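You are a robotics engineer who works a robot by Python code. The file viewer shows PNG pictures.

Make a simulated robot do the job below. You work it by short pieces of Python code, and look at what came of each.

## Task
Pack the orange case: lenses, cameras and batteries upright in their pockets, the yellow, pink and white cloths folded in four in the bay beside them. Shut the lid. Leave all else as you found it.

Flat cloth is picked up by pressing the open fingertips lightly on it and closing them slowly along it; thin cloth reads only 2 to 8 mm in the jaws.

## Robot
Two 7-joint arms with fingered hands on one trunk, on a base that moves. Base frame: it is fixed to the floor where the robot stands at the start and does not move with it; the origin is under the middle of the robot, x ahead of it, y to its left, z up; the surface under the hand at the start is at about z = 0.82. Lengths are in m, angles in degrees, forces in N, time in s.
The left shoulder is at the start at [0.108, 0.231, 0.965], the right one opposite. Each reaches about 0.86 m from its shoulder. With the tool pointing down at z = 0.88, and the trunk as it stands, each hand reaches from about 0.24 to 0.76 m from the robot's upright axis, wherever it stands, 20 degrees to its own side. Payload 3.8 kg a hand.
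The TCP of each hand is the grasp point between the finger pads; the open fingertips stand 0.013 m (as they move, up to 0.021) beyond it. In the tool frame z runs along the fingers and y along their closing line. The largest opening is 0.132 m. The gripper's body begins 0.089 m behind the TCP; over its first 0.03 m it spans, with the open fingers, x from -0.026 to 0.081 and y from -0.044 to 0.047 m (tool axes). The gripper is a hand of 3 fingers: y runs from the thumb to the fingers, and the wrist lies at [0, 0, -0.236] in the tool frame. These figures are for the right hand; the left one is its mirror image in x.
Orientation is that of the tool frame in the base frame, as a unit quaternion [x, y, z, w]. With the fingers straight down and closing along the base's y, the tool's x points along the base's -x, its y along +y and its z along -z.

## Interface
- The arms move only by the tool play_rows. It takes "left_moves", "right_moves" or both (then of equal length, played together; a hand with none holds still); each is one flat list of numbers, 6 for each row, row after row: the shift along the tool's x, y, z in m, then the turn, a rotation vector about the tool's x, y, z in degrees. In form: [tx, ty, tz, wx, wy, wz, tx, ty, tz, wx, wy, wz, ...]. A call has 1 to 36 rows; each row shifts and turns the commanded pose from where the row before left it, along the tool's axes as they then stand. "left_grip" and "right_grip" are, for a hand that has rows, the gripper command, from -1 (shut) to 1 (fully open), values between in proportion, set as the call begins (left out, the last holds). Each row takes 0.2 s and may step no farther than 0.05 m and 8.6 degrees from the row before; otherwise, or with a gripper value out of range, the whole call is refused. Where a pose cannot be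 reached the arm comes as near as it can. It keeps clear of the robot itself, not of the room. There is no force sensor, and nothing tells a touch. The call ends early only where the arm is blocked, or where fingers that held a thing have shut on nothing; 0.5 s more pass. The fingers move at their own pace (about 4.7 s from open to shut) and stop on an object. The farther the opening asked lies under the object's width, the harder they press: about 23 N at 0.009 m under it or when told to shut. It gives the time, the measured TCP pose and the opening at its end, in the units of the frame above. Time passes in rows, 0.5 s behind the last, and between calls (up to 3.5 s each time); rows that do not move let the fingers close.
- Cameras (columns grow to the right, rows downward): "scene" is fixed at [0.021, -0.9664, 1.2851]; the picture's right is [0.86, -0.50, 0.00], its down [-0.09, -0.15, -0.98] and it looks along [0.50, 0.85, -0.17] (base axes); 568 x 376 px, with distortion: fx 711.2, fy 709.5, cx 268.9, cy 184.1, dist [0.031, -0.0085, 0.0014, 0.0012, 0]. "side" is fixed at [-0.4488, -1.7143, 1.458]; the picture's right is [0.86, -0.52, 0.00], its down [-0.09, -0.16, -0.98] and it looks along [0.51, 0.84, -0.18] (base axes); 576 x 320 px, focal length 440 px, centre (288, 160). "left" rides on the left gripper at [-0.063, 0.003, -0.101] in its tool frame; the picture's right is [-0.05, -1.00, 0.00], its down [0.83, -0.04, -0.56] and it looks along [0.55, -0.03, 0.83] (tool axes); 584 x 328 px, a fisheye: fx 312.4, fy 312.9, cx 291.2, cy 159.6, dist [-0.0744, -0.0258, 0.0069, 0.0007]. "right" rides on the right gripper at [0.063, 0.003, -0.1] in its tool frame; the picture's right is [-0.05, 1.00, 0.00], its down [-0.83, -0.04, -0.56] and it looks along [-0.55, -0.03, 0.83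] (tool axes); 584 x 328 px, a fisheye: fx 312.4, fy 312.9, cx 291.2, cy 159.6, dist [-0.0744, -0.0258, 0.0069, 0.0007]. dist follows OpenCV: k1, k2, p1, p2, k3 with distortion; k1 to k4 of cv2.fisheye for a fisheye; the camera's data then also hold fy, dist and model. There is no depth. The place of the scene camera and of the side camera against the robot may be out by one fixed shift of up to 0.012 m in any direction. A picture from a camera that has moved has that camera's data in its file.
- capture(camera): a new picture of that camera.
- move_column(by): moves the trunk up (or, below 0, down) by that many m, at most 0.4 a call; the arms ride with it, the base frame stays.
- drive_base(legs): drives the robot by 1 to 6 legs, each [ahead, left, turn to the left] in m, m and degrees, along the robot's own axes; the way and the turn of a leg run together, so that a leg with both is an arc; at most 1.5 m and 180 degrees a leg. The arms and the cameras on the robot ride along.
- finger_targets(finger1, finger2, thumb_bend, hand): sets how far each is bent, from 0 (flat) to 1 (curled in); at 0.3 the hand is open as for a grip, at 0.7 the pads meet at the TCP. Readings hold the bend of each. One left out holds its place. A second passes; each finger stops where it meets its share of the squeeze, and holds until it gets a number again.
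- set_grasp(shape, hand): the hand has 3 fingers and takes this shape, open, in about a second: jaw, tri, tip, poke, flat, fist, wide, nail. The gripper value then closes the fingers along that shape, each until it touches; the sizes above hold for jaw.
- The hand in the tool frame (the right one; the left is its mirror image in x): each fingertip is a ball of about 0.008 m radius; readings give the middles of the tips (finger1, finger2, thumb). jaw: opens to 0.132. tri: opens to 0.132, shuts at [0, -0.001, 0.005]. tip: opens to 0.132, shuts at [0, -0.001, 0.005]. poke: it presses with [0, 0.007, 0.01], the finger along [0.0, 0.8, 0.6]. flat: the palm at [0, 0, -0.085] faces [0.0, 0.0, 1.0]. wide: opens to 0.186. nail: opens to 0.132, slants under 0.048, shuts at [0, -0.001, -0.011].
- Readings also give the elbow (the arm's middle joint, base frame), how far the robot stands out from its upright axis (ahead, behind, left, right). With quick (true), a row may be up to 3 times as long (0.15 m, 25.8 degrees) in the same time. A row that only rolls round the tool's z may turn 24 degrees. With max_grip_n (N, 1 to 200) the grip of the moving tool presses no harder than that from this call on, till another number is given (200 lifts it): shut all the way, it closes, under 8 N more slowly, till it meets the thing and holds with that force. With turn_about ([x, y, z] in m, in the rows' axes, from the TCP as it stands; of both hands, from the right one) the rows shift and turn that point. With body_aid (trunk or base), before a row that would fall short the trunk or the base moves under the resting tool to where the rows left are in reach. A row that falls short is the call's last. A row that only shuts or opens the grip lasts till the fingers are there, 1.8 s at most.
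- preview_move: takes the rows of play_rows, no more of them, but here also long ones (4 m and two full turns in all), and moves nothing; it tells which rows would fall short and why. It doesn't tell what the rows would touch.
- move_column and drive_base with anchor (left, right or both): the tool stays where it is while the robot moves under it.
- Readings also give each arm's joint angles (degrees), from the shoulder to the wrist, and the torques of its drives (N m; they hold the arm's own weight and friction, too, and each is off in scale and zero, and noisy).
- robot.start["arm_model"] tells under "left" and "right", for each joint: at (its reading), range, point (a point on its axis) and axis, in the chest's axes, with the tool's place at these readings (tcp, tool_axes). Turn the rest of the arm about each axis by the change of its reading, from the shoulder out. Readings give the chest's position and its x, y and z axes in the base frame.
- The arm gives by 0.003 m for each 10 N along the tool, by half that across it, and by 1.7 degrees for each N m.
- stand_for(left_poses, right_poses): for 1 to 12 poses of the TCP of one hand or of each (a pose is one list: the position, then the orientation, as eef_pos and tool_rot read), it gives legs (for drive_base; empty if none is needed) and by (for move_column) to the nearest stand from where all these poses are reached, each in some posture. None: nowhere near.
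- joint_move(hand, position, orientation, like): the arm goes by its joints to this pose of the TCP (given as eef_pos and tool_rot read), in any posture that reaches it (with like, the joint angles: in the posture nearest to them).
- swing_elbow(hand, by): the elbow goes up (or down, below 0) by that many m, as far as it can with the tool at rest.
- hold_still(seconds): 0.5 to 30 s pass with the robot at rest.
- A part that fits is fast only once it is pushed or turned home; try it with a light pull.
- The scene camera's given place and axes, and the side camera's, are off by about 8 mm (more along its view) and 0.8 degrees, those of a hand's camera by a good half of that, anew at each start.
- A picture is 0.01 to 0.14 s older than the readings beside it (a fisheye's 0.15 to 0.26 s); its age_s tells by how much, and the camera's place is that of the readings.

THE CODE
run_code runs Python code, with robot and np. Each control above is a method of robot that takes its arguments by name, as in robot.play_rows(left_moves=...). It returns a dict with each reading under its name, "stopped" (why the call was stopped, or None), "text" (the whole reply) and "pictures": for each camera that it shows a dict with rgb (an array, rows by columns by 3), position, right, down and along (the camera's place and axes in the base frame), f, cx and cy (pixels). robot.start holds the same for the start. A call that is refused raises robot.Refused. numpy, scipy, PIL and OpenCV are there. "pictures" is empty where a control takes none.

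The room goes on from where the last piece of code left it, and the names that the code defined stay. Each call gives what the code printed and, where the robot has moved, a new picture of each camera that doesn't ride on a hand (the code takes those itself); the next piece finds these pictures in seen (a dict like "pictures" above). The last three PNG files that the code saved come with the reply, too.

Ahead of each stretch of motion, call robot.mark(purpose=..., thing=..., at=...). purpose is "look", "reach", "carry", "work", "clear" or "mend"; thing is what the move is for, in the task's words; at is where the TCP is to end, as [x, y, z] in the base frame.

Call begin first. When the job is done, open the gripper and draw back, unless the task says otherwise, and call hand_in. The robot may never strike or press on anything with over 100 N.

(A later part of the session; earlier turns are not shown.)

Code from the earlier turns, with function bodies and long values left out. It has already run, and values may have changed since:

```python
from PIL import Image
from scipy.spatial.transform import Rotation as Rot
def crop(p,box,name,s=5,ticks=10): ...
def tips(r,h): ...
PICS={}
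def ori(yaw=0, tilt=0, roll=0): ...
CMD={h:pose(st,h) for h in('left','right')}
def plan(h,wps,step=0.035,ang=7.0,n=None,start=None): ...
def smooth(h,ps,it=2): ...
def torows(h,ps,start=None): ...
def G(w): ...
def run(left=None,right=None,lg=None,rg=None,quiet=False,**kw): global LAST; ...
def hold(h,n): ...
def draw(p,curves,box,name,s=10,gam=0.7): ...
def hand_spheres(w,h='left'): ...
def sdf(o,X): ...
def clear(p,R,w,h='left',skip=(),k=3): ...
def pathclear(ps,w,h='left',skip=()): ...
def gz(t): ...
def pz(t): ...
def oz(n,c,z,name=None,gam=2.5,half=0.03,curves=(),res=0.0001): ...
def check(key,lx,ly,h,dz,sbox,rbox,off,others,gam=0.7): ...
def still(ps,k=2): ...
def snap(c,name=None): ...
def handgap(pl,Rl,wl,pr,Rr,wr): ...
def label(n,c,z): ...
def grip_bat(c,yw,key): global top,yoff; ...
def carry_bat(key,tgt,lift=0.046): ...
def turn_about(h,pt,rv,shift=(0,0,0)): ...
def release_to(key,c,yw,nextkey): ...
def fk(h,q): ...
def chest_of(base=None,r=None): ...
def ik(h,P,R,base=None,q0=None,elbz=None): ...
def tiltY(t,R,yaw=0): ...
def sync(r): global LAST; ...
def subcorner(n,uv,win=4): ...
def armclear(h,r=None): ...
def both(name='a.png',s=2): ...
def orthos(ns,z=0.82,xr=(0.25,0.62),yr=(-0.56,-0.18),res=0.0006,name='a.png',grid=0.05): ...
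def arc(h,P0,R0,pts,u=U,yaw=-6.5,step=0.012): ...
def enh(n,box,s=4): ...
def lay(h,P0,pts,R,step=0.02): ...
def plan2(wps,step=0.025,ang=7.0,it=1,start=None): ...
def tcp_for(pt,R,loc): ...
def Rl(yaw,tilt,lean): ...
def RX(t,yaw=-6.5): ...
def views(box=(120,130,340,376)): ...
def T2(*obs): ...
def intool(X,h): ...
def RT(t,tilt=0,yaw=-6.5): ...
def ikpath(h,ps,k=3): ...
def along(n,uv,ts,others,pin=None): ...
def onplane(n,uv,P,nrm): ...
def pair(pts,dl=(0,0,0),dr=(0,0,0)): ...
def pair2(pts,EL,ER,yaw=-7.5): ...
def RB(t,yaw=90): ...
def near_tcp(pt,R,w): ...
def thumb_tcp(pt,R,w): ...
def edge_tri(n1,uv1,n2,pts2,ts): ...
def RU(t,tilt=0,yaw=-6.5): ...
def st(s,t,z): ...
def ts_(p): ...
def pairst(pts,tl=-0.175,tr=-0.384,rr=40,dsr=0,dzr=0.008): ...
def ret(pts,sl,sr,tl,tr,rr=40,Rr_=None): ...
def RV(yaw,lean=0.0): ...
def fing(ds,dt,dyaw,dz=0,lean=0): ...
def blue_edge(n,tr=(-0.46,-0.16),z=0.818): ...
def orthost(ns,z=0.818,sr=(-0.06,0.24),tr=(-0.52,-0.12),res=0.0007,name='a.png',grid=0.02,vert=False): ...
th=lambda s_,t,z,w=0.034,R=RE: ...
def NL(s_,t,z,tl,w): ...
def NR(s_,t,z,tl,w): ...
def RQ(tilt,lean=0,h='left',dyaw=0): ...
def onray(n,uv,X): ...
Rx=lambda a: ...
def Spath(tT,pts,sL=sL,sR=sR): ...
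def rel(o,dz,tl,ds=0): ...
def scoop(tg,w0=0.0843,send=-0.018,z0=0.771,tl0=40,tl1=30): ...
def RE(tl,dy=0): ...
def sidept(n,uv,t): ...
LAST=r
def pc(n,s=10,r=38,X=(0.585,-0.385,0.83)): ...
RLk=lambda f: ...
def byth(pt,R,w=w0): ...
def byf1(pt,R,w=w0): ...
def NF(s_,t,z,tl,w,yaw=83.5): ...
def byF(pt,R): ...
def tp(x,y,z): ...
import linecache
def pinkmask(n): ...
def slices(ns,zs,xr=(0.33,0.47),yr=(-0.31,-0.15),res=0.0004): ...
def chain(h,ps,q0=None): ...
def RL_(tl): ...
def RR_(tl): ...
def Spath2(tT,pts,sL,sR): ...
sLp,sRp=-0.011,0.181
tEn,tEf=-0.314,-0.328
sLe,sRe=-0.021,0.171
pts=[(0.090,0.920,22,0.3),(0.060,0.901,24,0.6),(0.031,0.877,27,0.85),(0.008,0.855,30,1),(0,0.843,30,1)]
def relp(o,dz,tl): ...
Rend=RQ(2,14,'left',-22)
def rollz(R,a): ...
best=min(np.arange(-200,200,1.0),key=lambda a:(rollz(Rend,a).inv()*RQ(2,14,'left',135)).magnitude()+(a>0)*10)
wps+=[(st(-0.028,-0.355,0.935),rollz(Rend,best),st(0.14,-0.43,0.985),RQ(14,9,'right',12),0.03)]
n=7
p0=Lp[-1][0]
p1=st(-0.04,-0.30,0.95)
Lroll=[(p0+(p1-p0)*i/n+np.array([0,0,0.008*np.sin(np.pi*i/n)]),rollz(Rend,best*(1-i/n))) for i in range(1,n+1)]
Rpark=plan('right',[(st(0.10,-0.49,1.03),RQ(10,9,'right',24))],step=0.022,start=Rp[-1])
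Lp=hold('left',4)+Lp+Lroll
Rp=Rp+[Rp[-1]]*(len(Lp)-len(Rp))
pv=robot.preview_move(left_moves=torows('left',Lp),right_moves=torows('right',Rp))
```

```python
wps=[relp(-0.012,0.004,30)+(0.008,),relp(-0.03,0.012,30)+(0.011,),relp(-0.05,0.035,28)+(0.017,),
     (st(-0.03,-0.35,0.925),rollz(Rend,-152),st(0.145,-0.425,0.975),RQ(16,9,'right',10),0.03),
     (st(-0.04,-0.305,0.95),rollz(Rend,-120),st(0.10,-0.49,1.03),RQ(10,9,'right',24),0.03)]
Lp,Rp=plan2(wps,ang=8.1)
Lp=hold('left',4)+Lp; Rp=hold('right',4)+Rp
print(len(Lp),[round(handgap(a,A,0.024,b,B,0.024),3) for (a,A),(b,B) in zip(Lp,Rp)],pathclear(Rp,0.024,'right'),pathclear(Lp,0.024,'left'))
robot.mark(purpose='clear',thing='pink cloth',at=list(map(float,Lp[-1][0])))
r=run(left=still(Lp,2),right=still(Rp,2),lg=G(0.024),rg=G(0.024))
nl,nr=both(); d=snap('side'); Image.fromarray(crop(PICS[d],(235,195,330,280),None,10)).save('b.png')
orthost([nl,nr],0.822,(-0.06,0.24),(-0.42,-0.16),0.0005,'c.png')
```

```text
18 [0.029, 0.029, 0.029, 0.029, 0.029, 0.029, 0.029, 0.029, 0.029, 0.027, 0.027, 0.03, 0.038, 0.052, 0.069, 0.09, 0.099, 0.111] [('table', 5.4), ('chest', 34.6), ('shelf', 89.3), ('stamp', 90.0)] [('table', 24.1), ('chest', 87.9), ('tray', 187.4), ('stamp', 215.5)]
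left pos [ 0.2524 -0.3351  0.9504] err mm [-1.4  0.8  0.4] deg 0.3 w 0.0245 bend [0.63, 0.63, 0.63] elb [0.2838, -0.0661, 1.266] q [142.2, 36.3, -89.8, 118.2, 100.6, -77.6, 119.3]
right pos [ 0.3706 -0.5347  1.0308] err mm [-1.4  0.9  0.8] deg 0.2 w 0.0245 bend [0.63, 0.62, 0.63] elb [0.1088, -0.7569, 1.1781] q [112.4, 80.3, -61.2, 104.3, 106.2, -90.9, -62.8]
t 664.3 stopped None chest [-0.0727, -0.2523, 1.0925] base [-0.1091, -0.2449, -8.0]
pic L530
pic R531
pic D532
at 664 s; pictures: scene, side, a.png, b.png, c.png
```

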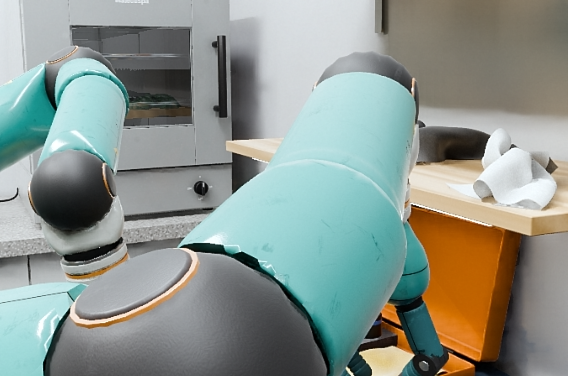

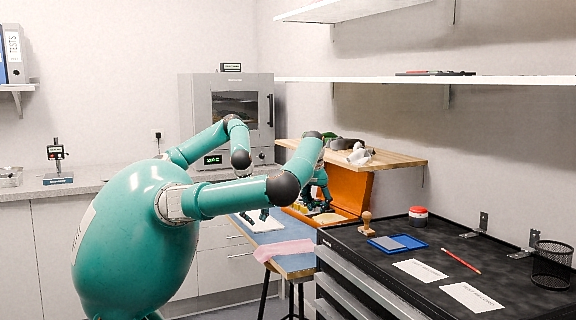

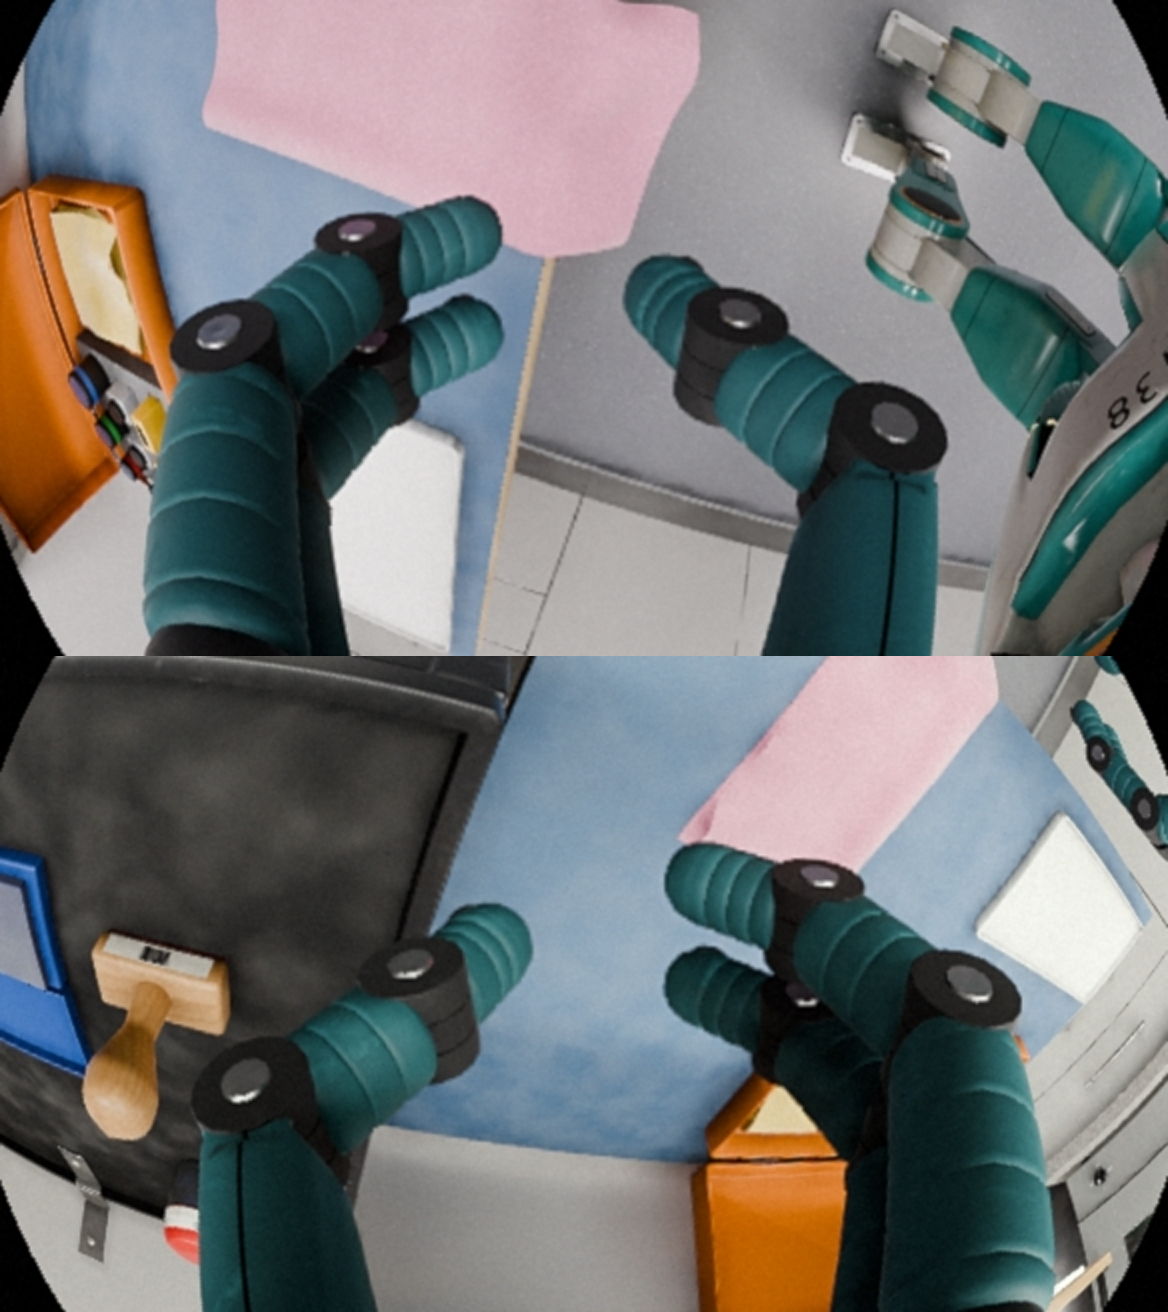

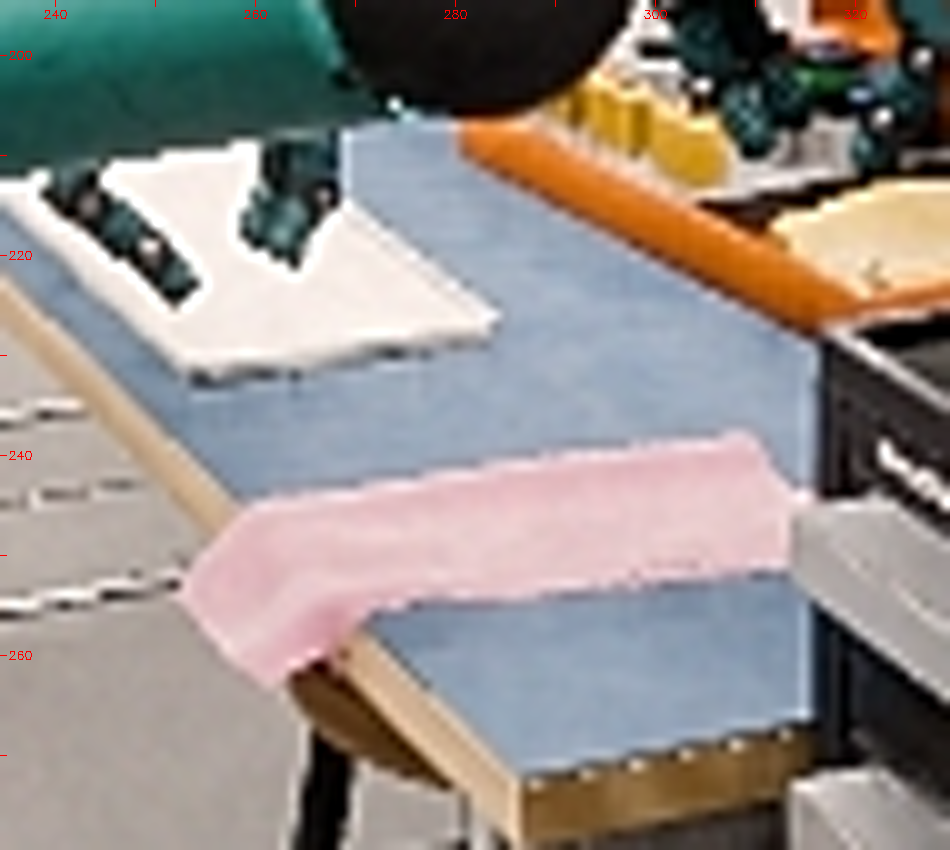

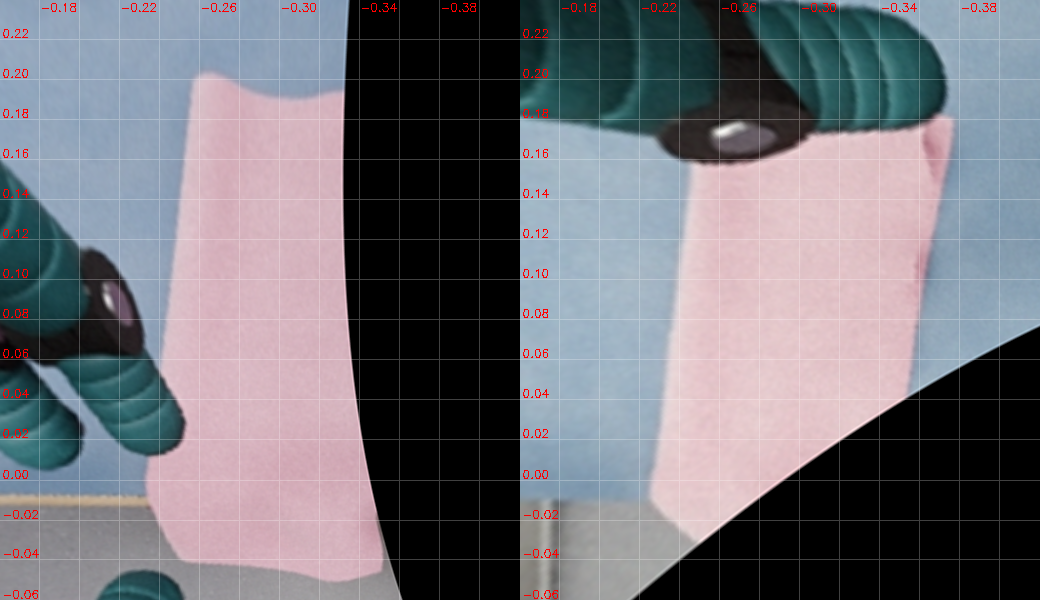

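```python
Dedge=[(253,253.5),(255,257),(258.5,261),(261.5,263.5),(266,261)]
for uv in [(313,122),(320,100),(330,70),(340,48),(349,33),(349,8)]:
    X=edge_tri('L530',uv,'D532',Dedge,np.arange(0.15,0.35,0.001)); print('   ',ts_(X).round(4))
print('yellow')
Dedge=[(255,252.5),(259.5,255),(261,259),(264.5,264)]
for uv in [(353,3),(325,17),(295,27),(270,29),(245,33),(222,37)]:
    X=edge_tri('L399',uv,'D401',Dedge,np.arange(0.15,0.35,0.001)); print('   ',ts_(X).round(4))
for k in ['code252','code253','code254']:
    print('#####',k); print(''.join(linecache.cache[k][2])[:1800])
Image.fromarray(crop(PICS['L402'],(60,0,520,260),None,2)).save('a.png')
```

```text
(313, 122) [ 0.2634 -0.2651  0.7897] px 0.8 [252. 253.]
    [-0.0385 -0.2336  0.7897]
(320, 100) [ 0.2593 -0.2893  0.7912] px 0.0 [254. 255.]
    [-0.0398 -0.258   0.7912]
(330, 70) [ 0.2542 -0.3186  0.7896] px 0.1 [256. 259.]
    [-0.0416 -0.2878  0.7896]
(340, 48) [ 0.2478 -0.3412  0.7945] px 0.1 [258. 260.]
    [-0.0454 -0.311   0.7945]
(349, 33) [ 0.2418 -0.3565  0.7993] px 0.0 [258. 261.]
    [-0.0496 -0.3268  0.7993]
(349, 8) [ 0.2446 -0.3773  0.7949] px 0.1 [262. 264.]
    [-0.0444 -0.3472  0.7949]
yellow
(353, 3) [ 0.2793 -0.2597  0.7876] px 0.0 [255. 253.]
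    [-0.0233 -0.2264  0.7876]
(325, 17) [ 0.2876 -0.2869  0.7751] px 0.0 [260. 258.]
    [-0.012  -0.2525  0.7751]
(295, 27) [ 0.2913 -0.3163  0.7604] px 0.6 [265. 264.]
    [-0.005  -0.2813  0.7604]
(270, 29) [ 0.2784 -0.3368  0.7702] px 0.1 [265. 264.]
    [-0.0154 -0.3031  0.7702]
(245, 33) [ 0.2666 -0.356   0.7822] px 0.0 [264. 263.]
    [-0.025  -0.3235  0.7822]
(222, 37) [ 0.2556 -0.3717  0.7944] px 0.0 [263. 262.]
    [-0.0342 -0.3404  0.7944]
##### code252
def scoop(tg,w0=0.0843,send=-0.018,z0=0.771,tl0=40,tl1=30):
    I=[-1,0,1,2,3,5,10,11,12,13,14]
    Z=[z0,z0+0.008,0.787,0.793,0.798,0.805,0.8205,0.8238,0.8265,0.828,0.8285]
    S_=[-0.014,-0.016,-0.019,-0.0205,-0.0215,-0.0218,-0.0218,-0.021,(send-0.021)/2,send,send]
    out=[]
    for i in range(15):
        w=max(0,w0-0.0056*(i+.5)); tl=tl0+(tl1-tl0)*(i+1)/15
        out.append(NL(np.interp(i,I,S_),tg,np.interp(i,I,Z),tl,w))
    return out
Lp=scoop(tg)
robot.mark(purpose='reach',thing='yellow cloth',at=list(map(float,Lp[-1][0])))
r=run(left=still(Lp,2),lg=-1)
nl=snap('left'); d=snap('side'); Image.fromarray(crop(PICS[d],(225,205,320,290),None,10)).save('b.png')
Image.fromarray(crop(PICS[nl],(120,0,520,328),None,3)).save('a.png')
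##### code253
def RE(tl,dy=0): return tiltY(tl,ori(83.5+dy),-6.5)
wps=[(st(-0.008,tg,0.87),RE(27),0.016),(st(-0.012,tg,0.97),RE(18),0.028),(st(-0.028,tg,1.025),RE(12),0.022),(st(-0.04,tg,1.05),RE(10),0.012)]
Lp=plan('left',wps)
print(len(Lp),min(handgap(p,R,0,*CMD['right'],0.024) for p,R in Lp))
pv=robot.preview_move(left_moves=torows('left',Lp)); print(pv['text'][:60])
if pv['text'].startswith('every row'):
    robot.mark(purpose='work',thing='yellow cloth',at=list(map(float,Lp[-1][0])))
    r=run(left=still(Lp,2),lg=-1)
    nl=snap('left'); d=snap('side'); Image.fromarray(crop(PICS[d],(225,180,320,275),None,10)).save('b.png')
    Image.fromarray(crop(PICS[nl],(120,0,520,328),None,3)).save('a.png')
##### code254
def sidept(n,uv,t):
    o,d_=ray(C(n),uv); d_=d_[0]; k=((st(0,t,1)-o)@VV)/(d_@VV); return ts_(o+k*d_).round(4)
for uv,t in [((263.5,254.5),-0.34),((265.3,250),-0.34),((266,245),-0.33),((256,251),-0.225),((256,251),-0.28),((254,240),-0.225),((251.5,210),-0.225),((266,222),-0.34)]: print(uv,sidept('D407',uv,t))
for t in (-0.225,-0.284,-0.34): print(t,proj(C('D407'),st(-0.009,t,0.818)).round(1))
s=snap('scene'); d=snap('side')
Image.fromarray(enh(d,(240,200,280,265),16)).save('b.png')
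at 664 s; pictures: a.png
```

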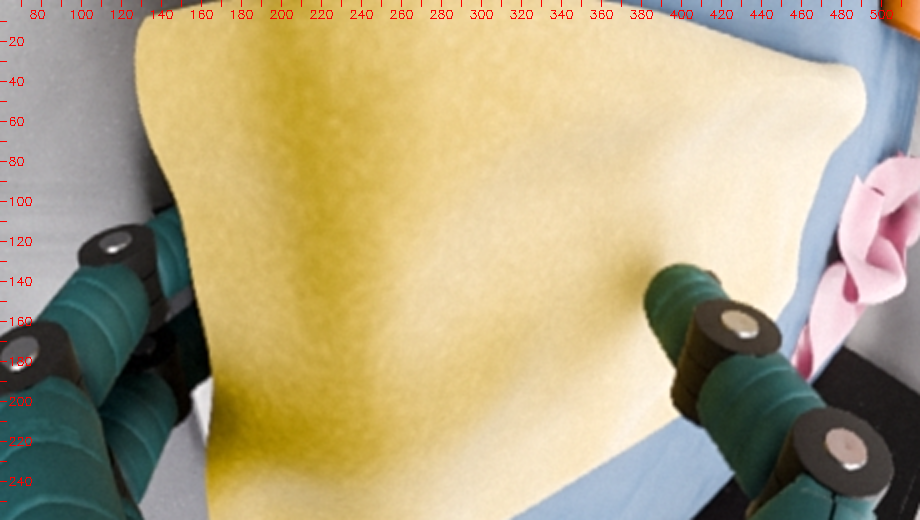

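```python
tg=-0.289; w=0.092
def slerp_yaw(y0,y1,tl0,tl1,p0,p1,n):
    return [(p0+(p1-p0)*i/n,tiltY(tl0+(tl1-tl0)*i/n,ori(y0+(y1-y0)*i/n),-6.5)) for i in range(1,n+1)]
pA,RA=NL(-0.088,tg,0.86,30,w)
# present yaw
y0=min(np.arange(200,330,0.5),key=lambda y:(tiltY(14,ori(y),-6.5).inv()*CMD['left'][1]).magnitude()); print(y0)
L1=slerp_yaw(y0,83.5,14,30,CMD['left'][0],pA,12)
L2=plan('left',[NL(-0.074,tg,0.79,40,w)+(0.025,),NL(-0.060,tg,0.760,44,w)+(0.015,),NL(-0.024,tg,0.760,44,w)+(0.012,)],ang=7.8,start=L1[-1])
Lp=L1+L2
print(len(Lp),pathclear(Lp,w,'left'),min(handgap(p,R,w,*CMD['right'],0.024) for p,R in Lp))
for p,R in Lp[8:]: print(ts_(p).round(3),ts_(p+R.apply([0,w/2+0.008,0.005])).round(3),ts_(p+R.apply([0,-w/2-0.008,0.005])).round(3))
for x in ikpath('left',Lp): print(x)
pv=robot.preview_move(left_moves=torows('left',Lp)); print(pv['text'][:200])
```

```text
271.5
20 [('table', 9.7), ('tray', 130.4), ('chest', 190.0), ('wallF', 233.9)] 0.13255297003897354
[-0.043 -0.293  0.906] [-0.074 -0.332  0.885] [-0.008 -0.254  0.918]
[-0.043 -0.292  0.901] [-0.082 -0.32   0.876] [ 0.    -0.264  0.918]
[-0.043 -0.29   0.896] [-0.087 -0.305  0.867] [ 0.005 -0.276  0.917]
[-0.044 -0.289  0.891] [-0.088 -0.289  0.86 ] [ 0.006 -0.289  0.914]
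[-0.041 -0.289  0.87 ] [-0.084 -0.289  0.836] [ 0.007 -0.289  0.896]
[-0.038 -0.289  0.85 ] [-0.079 -0.289  0.813] [ 0.008 -0.289  0.878]
[-0.036 -0.289  0.828] [-0.074 -0.289  0.79 ] [ 0.009 -0.289  0.859]
[-0.03  -0.289  0.815] [-0.067 -0.289  0.775] [ 0.013 -0.289  0.847]
[-0.025 -0.289  0.801] [-0.06  -0.289  0.76 ] [ 0.018 -0.289  0.835]
[-0.013 -0.289  0.801] [-0.048 -0.289  0.76 ] [ 0.03  -0.289  0.835]
[-0.001 -0.289  0.801] [-0.036 -0.289  0.76 ] [ 0.042 -0.289  0.835]
[ 0.011 -0.289  0.801] [-0.024 -0.289  0.76 ] [ 0.054 -0.289  0.835]
(2, [141, 37, -91, 123, 93, -76, 78], 0.0, [0.289, -0.062, 1.258])
(5, [142, 35, -94, 126, 88, -75, 37], 0.0, [0.286, -0.072, 1.26])
(8, [144, 32, -98, 129, 82, -73, -3], 0.0, [0.279, -0.088, 1.268])
(11, [148, 29, -104, 132, 77, -71, -43], 0.0, [0.267, -0.11, 1.279])
(14, [141, 16, -112, 131, 60, -80, -26], 0.0, [0.272, -0.169, 1.222])
(17, [137, 13, -118, 127, 53, -81, -24], 0.0, [0.275, -0.182, 1.196])
(19, [137, 15, -119, 125, 52, -78, -27], 0.0, [0.28, -0.17, 1.199])
every row is in reach
left fingertips at the last pose, as now bent (base frame): [[0.296, -0.312, 0.784], [0.293, -0.336, 0.784], [0.323, -0.327, 0.814]]
at 664 s; pictures: scene, side
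```

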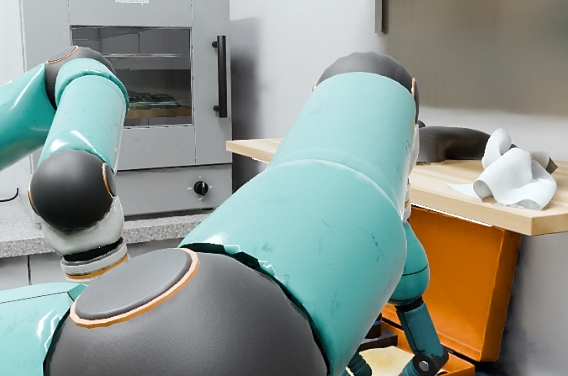

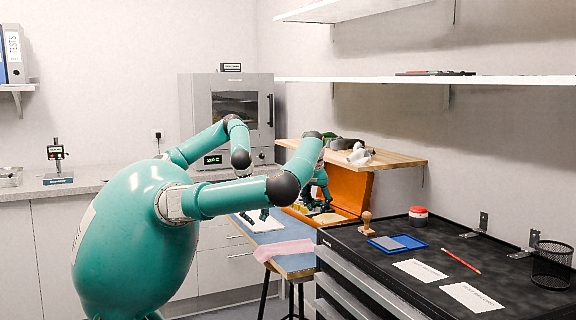

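```python
robot.mark(purpose='reach',thing='pink cloth',at=list(map(float,Lp[-1][0])))
r=run(left=still(Lp,2),lg=G(w),quick=True)
nl=snap('left'); d=snap('side'); Image.fromarray(crop(PICS[d],(225,205,320,290),None,10)).save('b.png')
Image.fromarray(crop(PICS[nl],(60,0,520,300),None,3)).save('a.png')
print([ts_(p).round(4) for p in tips(LAST,'left')])
```

```text
left pos [ 0.3057 -0.3244  0.8013] err mm [-1.   1.4  0.2] deg 0.2 w 0.089 bend [0.42, 0.42, 0.43] elb [0.2851, -0.1629, 1.1921] q [135.8, 16.1, -117.9, 124.9, 51.3, -79.6, -28.5]
t 668.8 stopped None chest [-0.0727, -0.2523, 1.0921] base [-0.1091, -0.2448, -8.0]
pic L533
pic D534
[array([-0.0237, -0.2754,  0.7603]), array([-0.0256, -0.2996,  0.7599]), array([ 0.0524, -0.2878,  0.8369])]
at 669 s; pictures: scene, side, b.png, a.png
```

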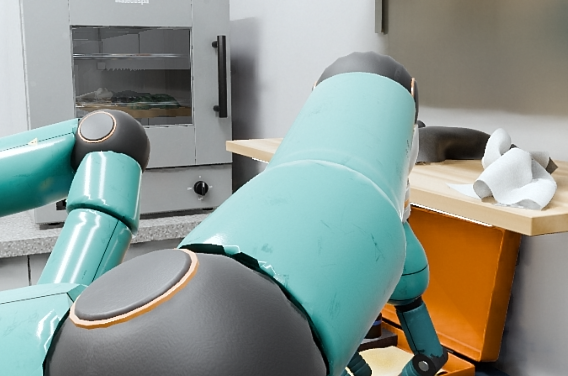

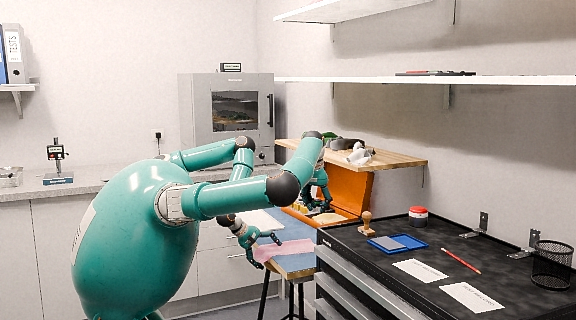

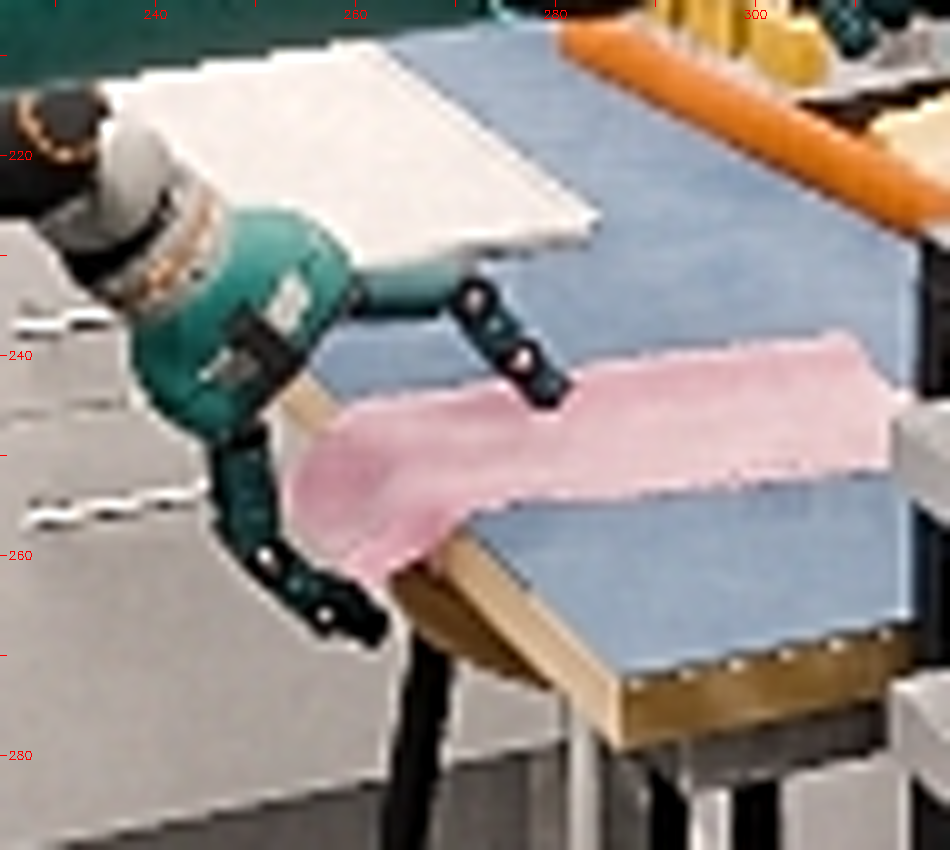

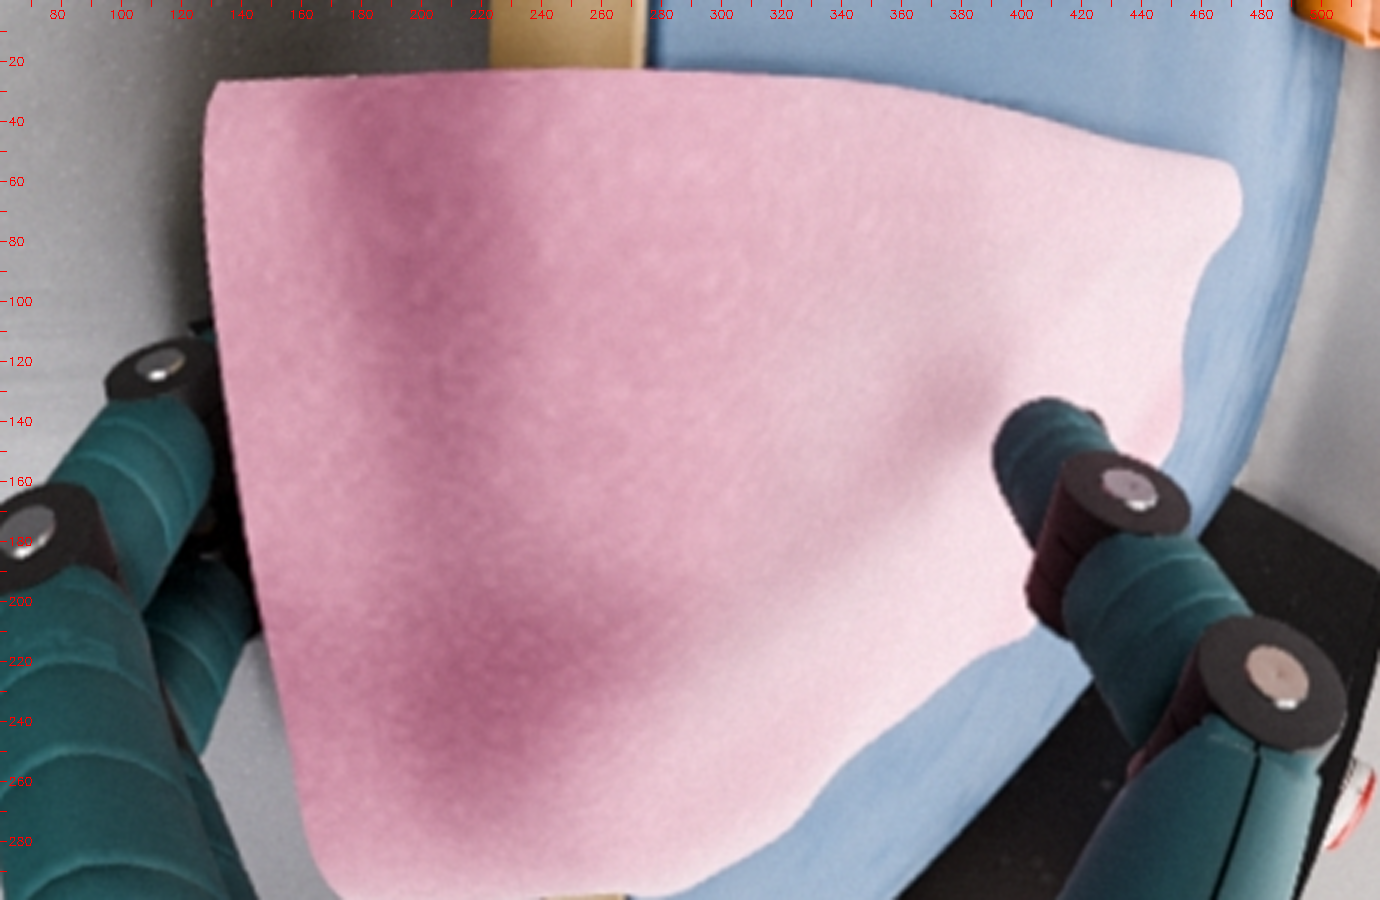

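```python
E530=[(313,122),(320,100),(330,70),(340,48),(349,33),(349,8)]
for uv in [(128,40),(131,100),(138,160),(148,210),(160,270)]:
    X=edge_tri('L533',uv,'L530',E530,np.arange(0.06,0.25,0.0005)); print('   ',ts_(X).round(4))
def scoop2(tg,w0=0.089,tl0=44,tl1=30):
    I=[-1,0,1,2,3,4,6,11,12,13,14,15]
    Z=[0.760,0.768,0.777,0.785,0.792,0.797,0.805,0.8205,0.8238,0.8265,0.828,0.8285]
    S_=[-0.024,-0.018,-0.0165,-0.0185,-0.0205,-0.0215,-0.022,-0.022,-0.022,-0.0215,-0.021,-0.021]
    out=[]
    for i in range(16):
        w=max(0,w0-0.0056*(i+.5)); tl=tl0+(tl1-tl0)*(i+1)/16
        out.append(NL(np.interp(i,I,S_),tg,np.interp(i,I,Z),tl,w))
    return out
Lp=scoop2(tg)
print([ (clear(p,R,max(0,0.089-0.0056*(i+.5)),'left')[0]) for i,(p,R) in enumerate(Lp)])
```

```text
(128, 40) [ 0.2629 -0.2696  0.7849] px 0.0 [315. 116.]
    [-0.0385 -0.2381  0.7849]
(131, 100) [ 0.2597 -0.2891  0.7834] px 0.0 [321.  97.]
    [-0.0395 -0.2579  0.7834]
(138, 160) [ 0.2557 -0.3121  0.7809] px 0.0 [329.  74.]
    [-0.0408 -0.2812  0.7809]
(148, 210) [ 0.251  -0.3305  0.7857] px 0.0 [336.  57.]
    [-0.0435 -0.3     0.7857]
(160, 270) [ 0.2423 -0.3564  0.792 ] px 0.0 [349.  32.]
    [-0.0491 -0.3267  0.792 ]
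[('table', 12.6), ('table', 12.8), ('table', 14.5), ('table', 16.5), ('table', 17.5), ('table', 17.8), ('table', 18.0), ('table', 18.0), ('table', 18.0), ('table', 18.0), ('table', 18.0), ('table', 17.7), ('table', 17.5), ('table', 16.8), ('table', 15.6), ('table', 14.7)]
at 669 s; pictures: none, as the robot has not moved
```

```python
robot.mark(purpose='reach',thing='pink cloth',at=list(map(float,Lp[-1][0])))
r=run(left=still(Lp,2),lg=-1)
nl=snap('left'); d=snap('side'); Image.fromarray(crop(PICS[d],(225,205,320,290),None,10)).save('b.png')
Image.fromarray(crop(PICS[nl],(120,0,520,328),None,3)).save('a.png')
print(r['left_fingertips'])
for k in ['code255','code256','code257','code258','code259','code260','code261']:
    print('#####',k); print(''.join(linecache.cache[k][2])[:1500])
```

```text
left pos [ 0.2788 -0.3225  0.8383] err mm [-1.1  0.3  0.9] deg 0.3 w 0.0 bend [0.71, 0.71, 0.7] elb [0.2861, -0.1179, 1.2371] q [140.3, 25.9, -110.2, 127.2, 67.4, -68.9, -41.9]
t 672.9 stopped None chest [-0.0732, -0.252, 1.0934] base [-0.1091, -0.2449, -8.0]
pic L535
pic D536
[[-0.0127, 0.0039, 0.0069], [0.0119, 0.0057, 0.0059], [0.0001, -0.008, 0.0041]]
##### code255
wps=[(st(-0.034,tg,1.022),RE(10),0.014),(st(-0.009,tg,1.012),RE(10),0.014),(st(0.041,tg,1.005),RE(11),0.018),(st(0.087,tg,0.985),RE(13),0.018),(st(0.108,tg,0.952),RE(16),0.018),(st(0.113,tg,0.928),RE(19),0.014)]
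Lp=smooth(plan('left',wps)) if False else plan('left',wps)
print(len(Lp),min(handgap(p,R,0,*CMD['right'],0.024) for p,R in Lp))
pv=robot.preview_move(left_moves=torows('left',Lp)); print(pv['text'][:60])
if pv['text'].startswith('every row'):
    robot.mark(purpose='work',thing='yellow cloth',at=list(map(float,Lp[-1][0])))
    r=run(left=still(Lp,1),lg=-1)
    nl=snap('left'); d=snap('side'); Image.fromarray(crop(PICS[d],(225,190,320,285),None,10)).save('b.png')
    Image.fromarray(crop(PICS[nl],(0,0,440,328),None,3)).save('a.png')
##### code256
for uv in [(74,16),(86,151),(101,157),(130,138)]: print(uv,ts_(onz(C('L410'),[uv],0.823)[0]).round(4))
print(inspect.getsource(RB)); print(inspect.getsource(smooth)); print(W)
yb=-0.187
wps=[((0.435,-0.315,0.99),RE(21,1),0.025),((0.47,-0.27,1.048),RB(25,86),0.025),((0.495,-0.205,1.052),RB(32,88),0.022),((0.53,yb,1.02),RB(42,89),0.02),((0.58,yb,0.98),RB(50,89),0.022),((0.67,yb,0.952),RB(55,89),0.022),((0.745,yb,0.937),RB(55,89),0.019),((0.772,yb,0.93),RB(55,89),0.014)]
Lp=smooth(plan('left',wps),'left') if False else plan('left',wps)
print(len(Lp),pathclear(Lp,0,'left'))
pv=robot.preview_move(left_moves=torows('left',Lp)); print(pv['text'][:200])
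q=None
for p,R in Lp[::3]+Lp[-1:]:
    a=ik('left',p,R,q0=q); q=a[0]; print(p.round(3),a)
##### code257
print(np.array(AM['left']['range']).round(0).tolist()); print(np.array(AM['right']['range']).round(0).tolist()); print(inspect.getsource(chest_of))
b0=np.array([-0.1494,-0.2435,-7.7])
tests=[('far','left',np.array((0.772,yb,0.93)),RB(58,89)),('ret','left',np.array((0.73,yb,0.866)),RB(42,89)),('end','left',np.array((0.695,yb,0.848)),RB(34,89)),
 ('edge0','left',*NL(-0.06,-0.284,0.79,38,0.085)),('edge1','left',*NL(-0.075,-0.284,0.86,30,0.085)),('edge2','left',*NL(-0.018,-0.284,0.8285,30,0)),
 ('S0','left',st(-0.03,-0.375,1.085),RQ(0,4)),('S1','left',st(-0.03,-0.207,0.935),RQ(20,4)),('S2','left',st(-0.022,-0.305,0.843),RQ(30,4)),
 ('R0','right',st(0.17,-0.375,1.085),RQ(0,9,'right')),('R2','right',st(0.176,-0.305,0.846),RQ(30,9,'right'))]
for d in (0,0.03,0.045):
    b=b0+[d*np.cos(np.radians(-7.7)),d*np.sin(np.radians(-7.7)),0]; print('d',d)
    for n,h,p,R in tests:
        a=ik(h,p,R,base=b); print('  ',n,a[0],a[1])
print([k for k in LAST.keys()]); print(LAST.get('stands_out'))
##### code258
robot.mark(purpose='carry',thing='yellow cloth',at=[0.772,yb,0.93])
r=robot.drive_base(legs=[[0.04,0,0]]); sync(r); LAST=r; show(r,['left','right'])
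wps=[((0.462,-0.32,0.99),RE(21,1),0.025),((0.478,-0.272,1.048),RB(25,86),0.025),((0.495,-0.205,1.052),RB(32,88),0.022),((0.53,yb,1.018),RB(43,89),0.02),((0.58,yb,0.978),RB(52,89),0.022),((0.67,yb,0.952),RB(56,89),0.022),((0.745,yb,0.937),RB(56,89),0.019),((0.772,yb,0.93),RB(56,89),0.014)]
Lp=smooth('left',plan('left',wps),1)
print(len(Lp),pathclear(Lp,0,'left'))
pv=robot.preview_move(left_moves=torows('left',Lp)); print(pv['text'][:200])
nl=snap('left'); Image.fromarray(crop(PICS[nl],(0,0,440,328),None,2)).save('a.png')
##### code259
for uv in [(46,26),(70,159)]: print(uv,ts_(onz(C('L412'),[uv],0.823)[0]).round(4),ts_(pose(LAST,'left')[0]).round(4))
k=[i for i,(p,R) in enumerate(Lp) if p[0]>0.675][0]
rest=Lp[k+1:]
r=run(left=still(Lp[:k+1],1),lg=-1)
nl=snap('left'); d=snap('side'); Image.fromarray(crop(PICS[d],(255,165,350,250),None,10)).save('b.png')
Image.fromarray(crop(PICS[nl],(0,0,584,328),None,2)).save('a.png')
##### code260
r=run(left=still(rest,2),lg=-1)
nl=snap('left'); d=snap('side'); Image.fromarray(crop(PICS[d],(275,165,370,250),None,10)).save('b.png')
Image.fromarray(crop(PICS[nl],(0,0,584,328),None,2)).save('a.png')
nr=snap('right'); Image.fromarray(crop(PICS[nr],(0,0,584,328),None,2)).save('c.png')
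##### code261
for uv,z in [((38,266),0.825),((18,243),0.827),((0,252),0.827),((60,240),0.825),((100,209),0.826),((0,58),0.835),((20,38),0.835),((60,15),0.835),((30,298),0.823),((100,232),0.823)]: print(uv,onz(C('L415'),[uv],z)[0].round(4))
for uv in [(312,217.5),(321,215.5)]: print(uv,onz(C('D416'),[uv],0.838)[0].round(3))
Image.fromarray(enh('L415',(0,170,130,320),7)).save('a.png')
at 673 s; pictures: scene, side, b.png, a.png
```

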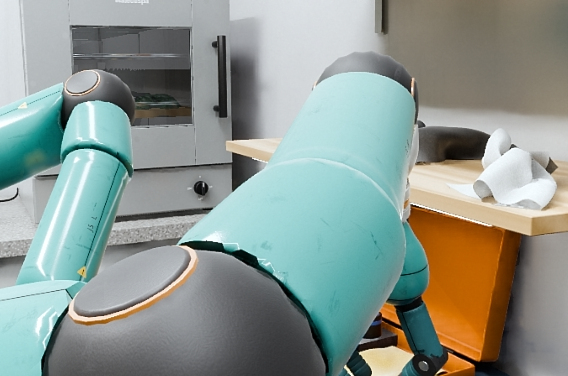

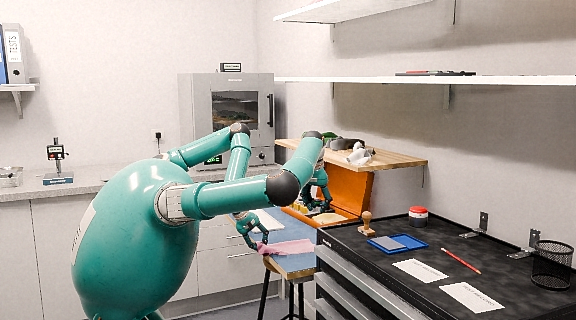

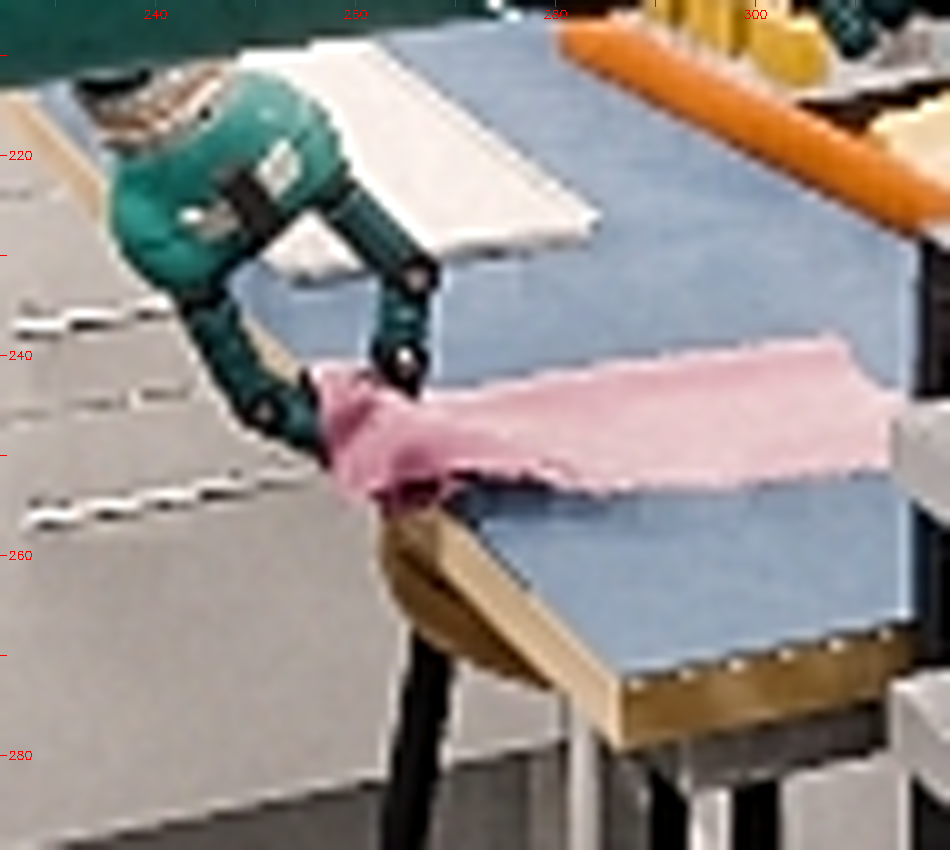

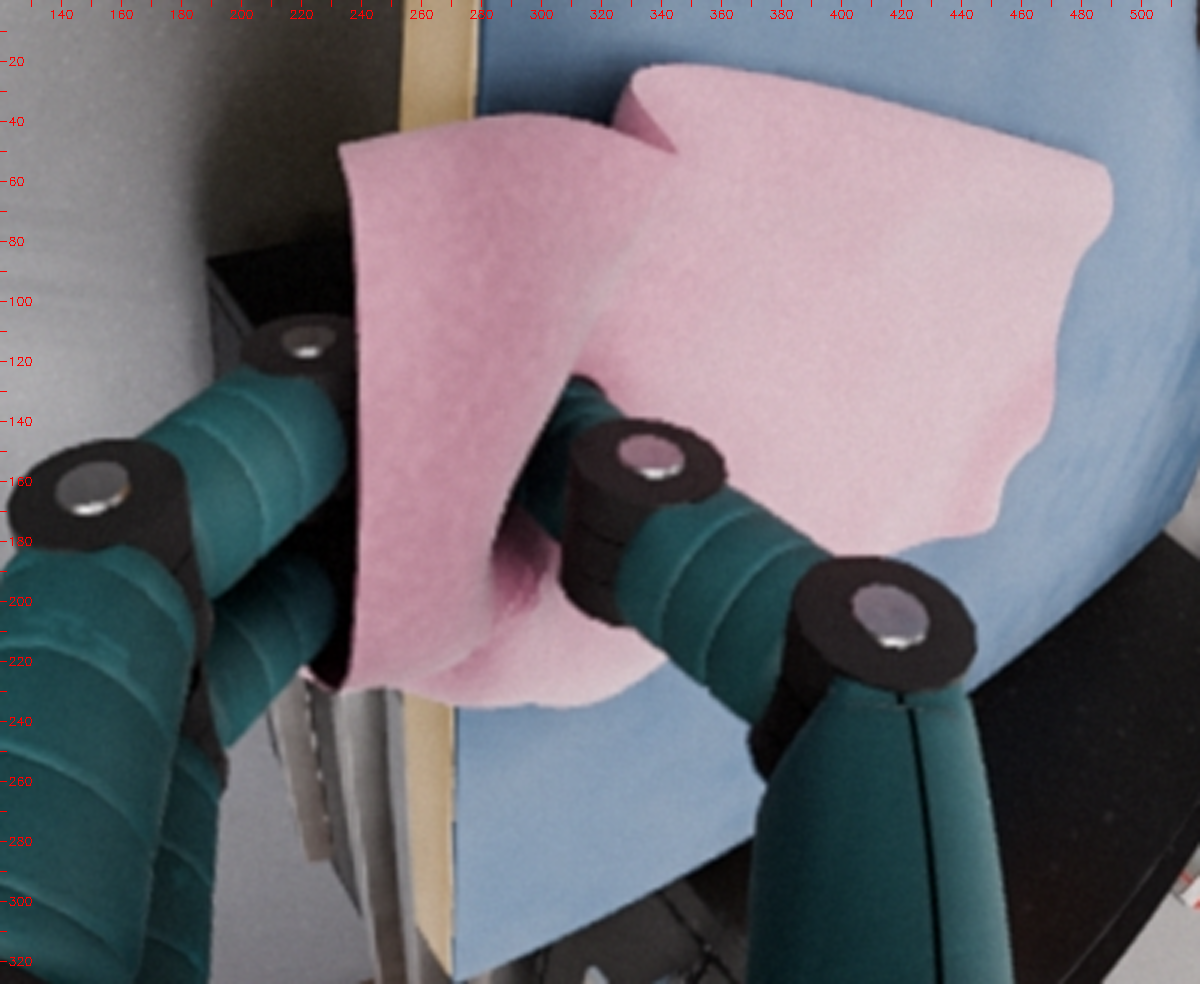

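```python
yb=-0.187
wps=[(st(-0.008,tg,0.87),RE(27),0.016),(st(0.008,tg,0.93),RE(23),0.025),(st(0.04,tg,0.985),RE(20),0.025),(st(0.085,tg,1.025),RE(20,1),0.025),((0.44,-0.315,1.046),RB(23,85),0.025),((0.478,-0.268,1.048),RB(26,86),0.025),((0.495,-0.205,1.048),RB(32,88),0.022)]
Lp=smooth('left',plan('left',wps),1)
print(len(Lp),pathclear(Lp,0,'left'),min(handgap(p,R,0,*CMD['right'],0.024) for p,R in Lp))
pv=robot.preview_move(left_moves=torows('left',Lp)); print(pv['text'][:60])
if pv['text'].startswith('every row'):
    robot.mark(purpose='carry',thing='pink cloth',at=[0.757,yb,0.937])
    r=run(left=still(Lp,3),lg=-1)
    nl,nr=both(); d=snap('side'); Image.fromarray(crop(PICS[d],(245,165,340,255),None,10)).save('b.png')
```

```text
21 [('table', 22.9), ('shelf', 55.1), ('tray', 162.4), ('wallF', 198.0)] 0.10742072165350175
every row is in reach
left fingertips at the last pose, as n
left pos [ 0.4941 -0.2048  1.0481] err mm [-0.9  0.2  0.1] deg 0.5 w 0.0 bend [0.71, 0.71, 0.7] elb [0.2529, 0.071, 1.289] q [148.4, 61.2, -105.4, 103.7, 91.0, -70.5, -102.2]
t 678.3 stopped None chest [-0.0724, -0.2521, 1.0915] base [-0.1091, -0.2449, -8.0]
pic L537
pic R538
pic D539
at 680 s; pictures: scene, side, a.png, b.png
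```

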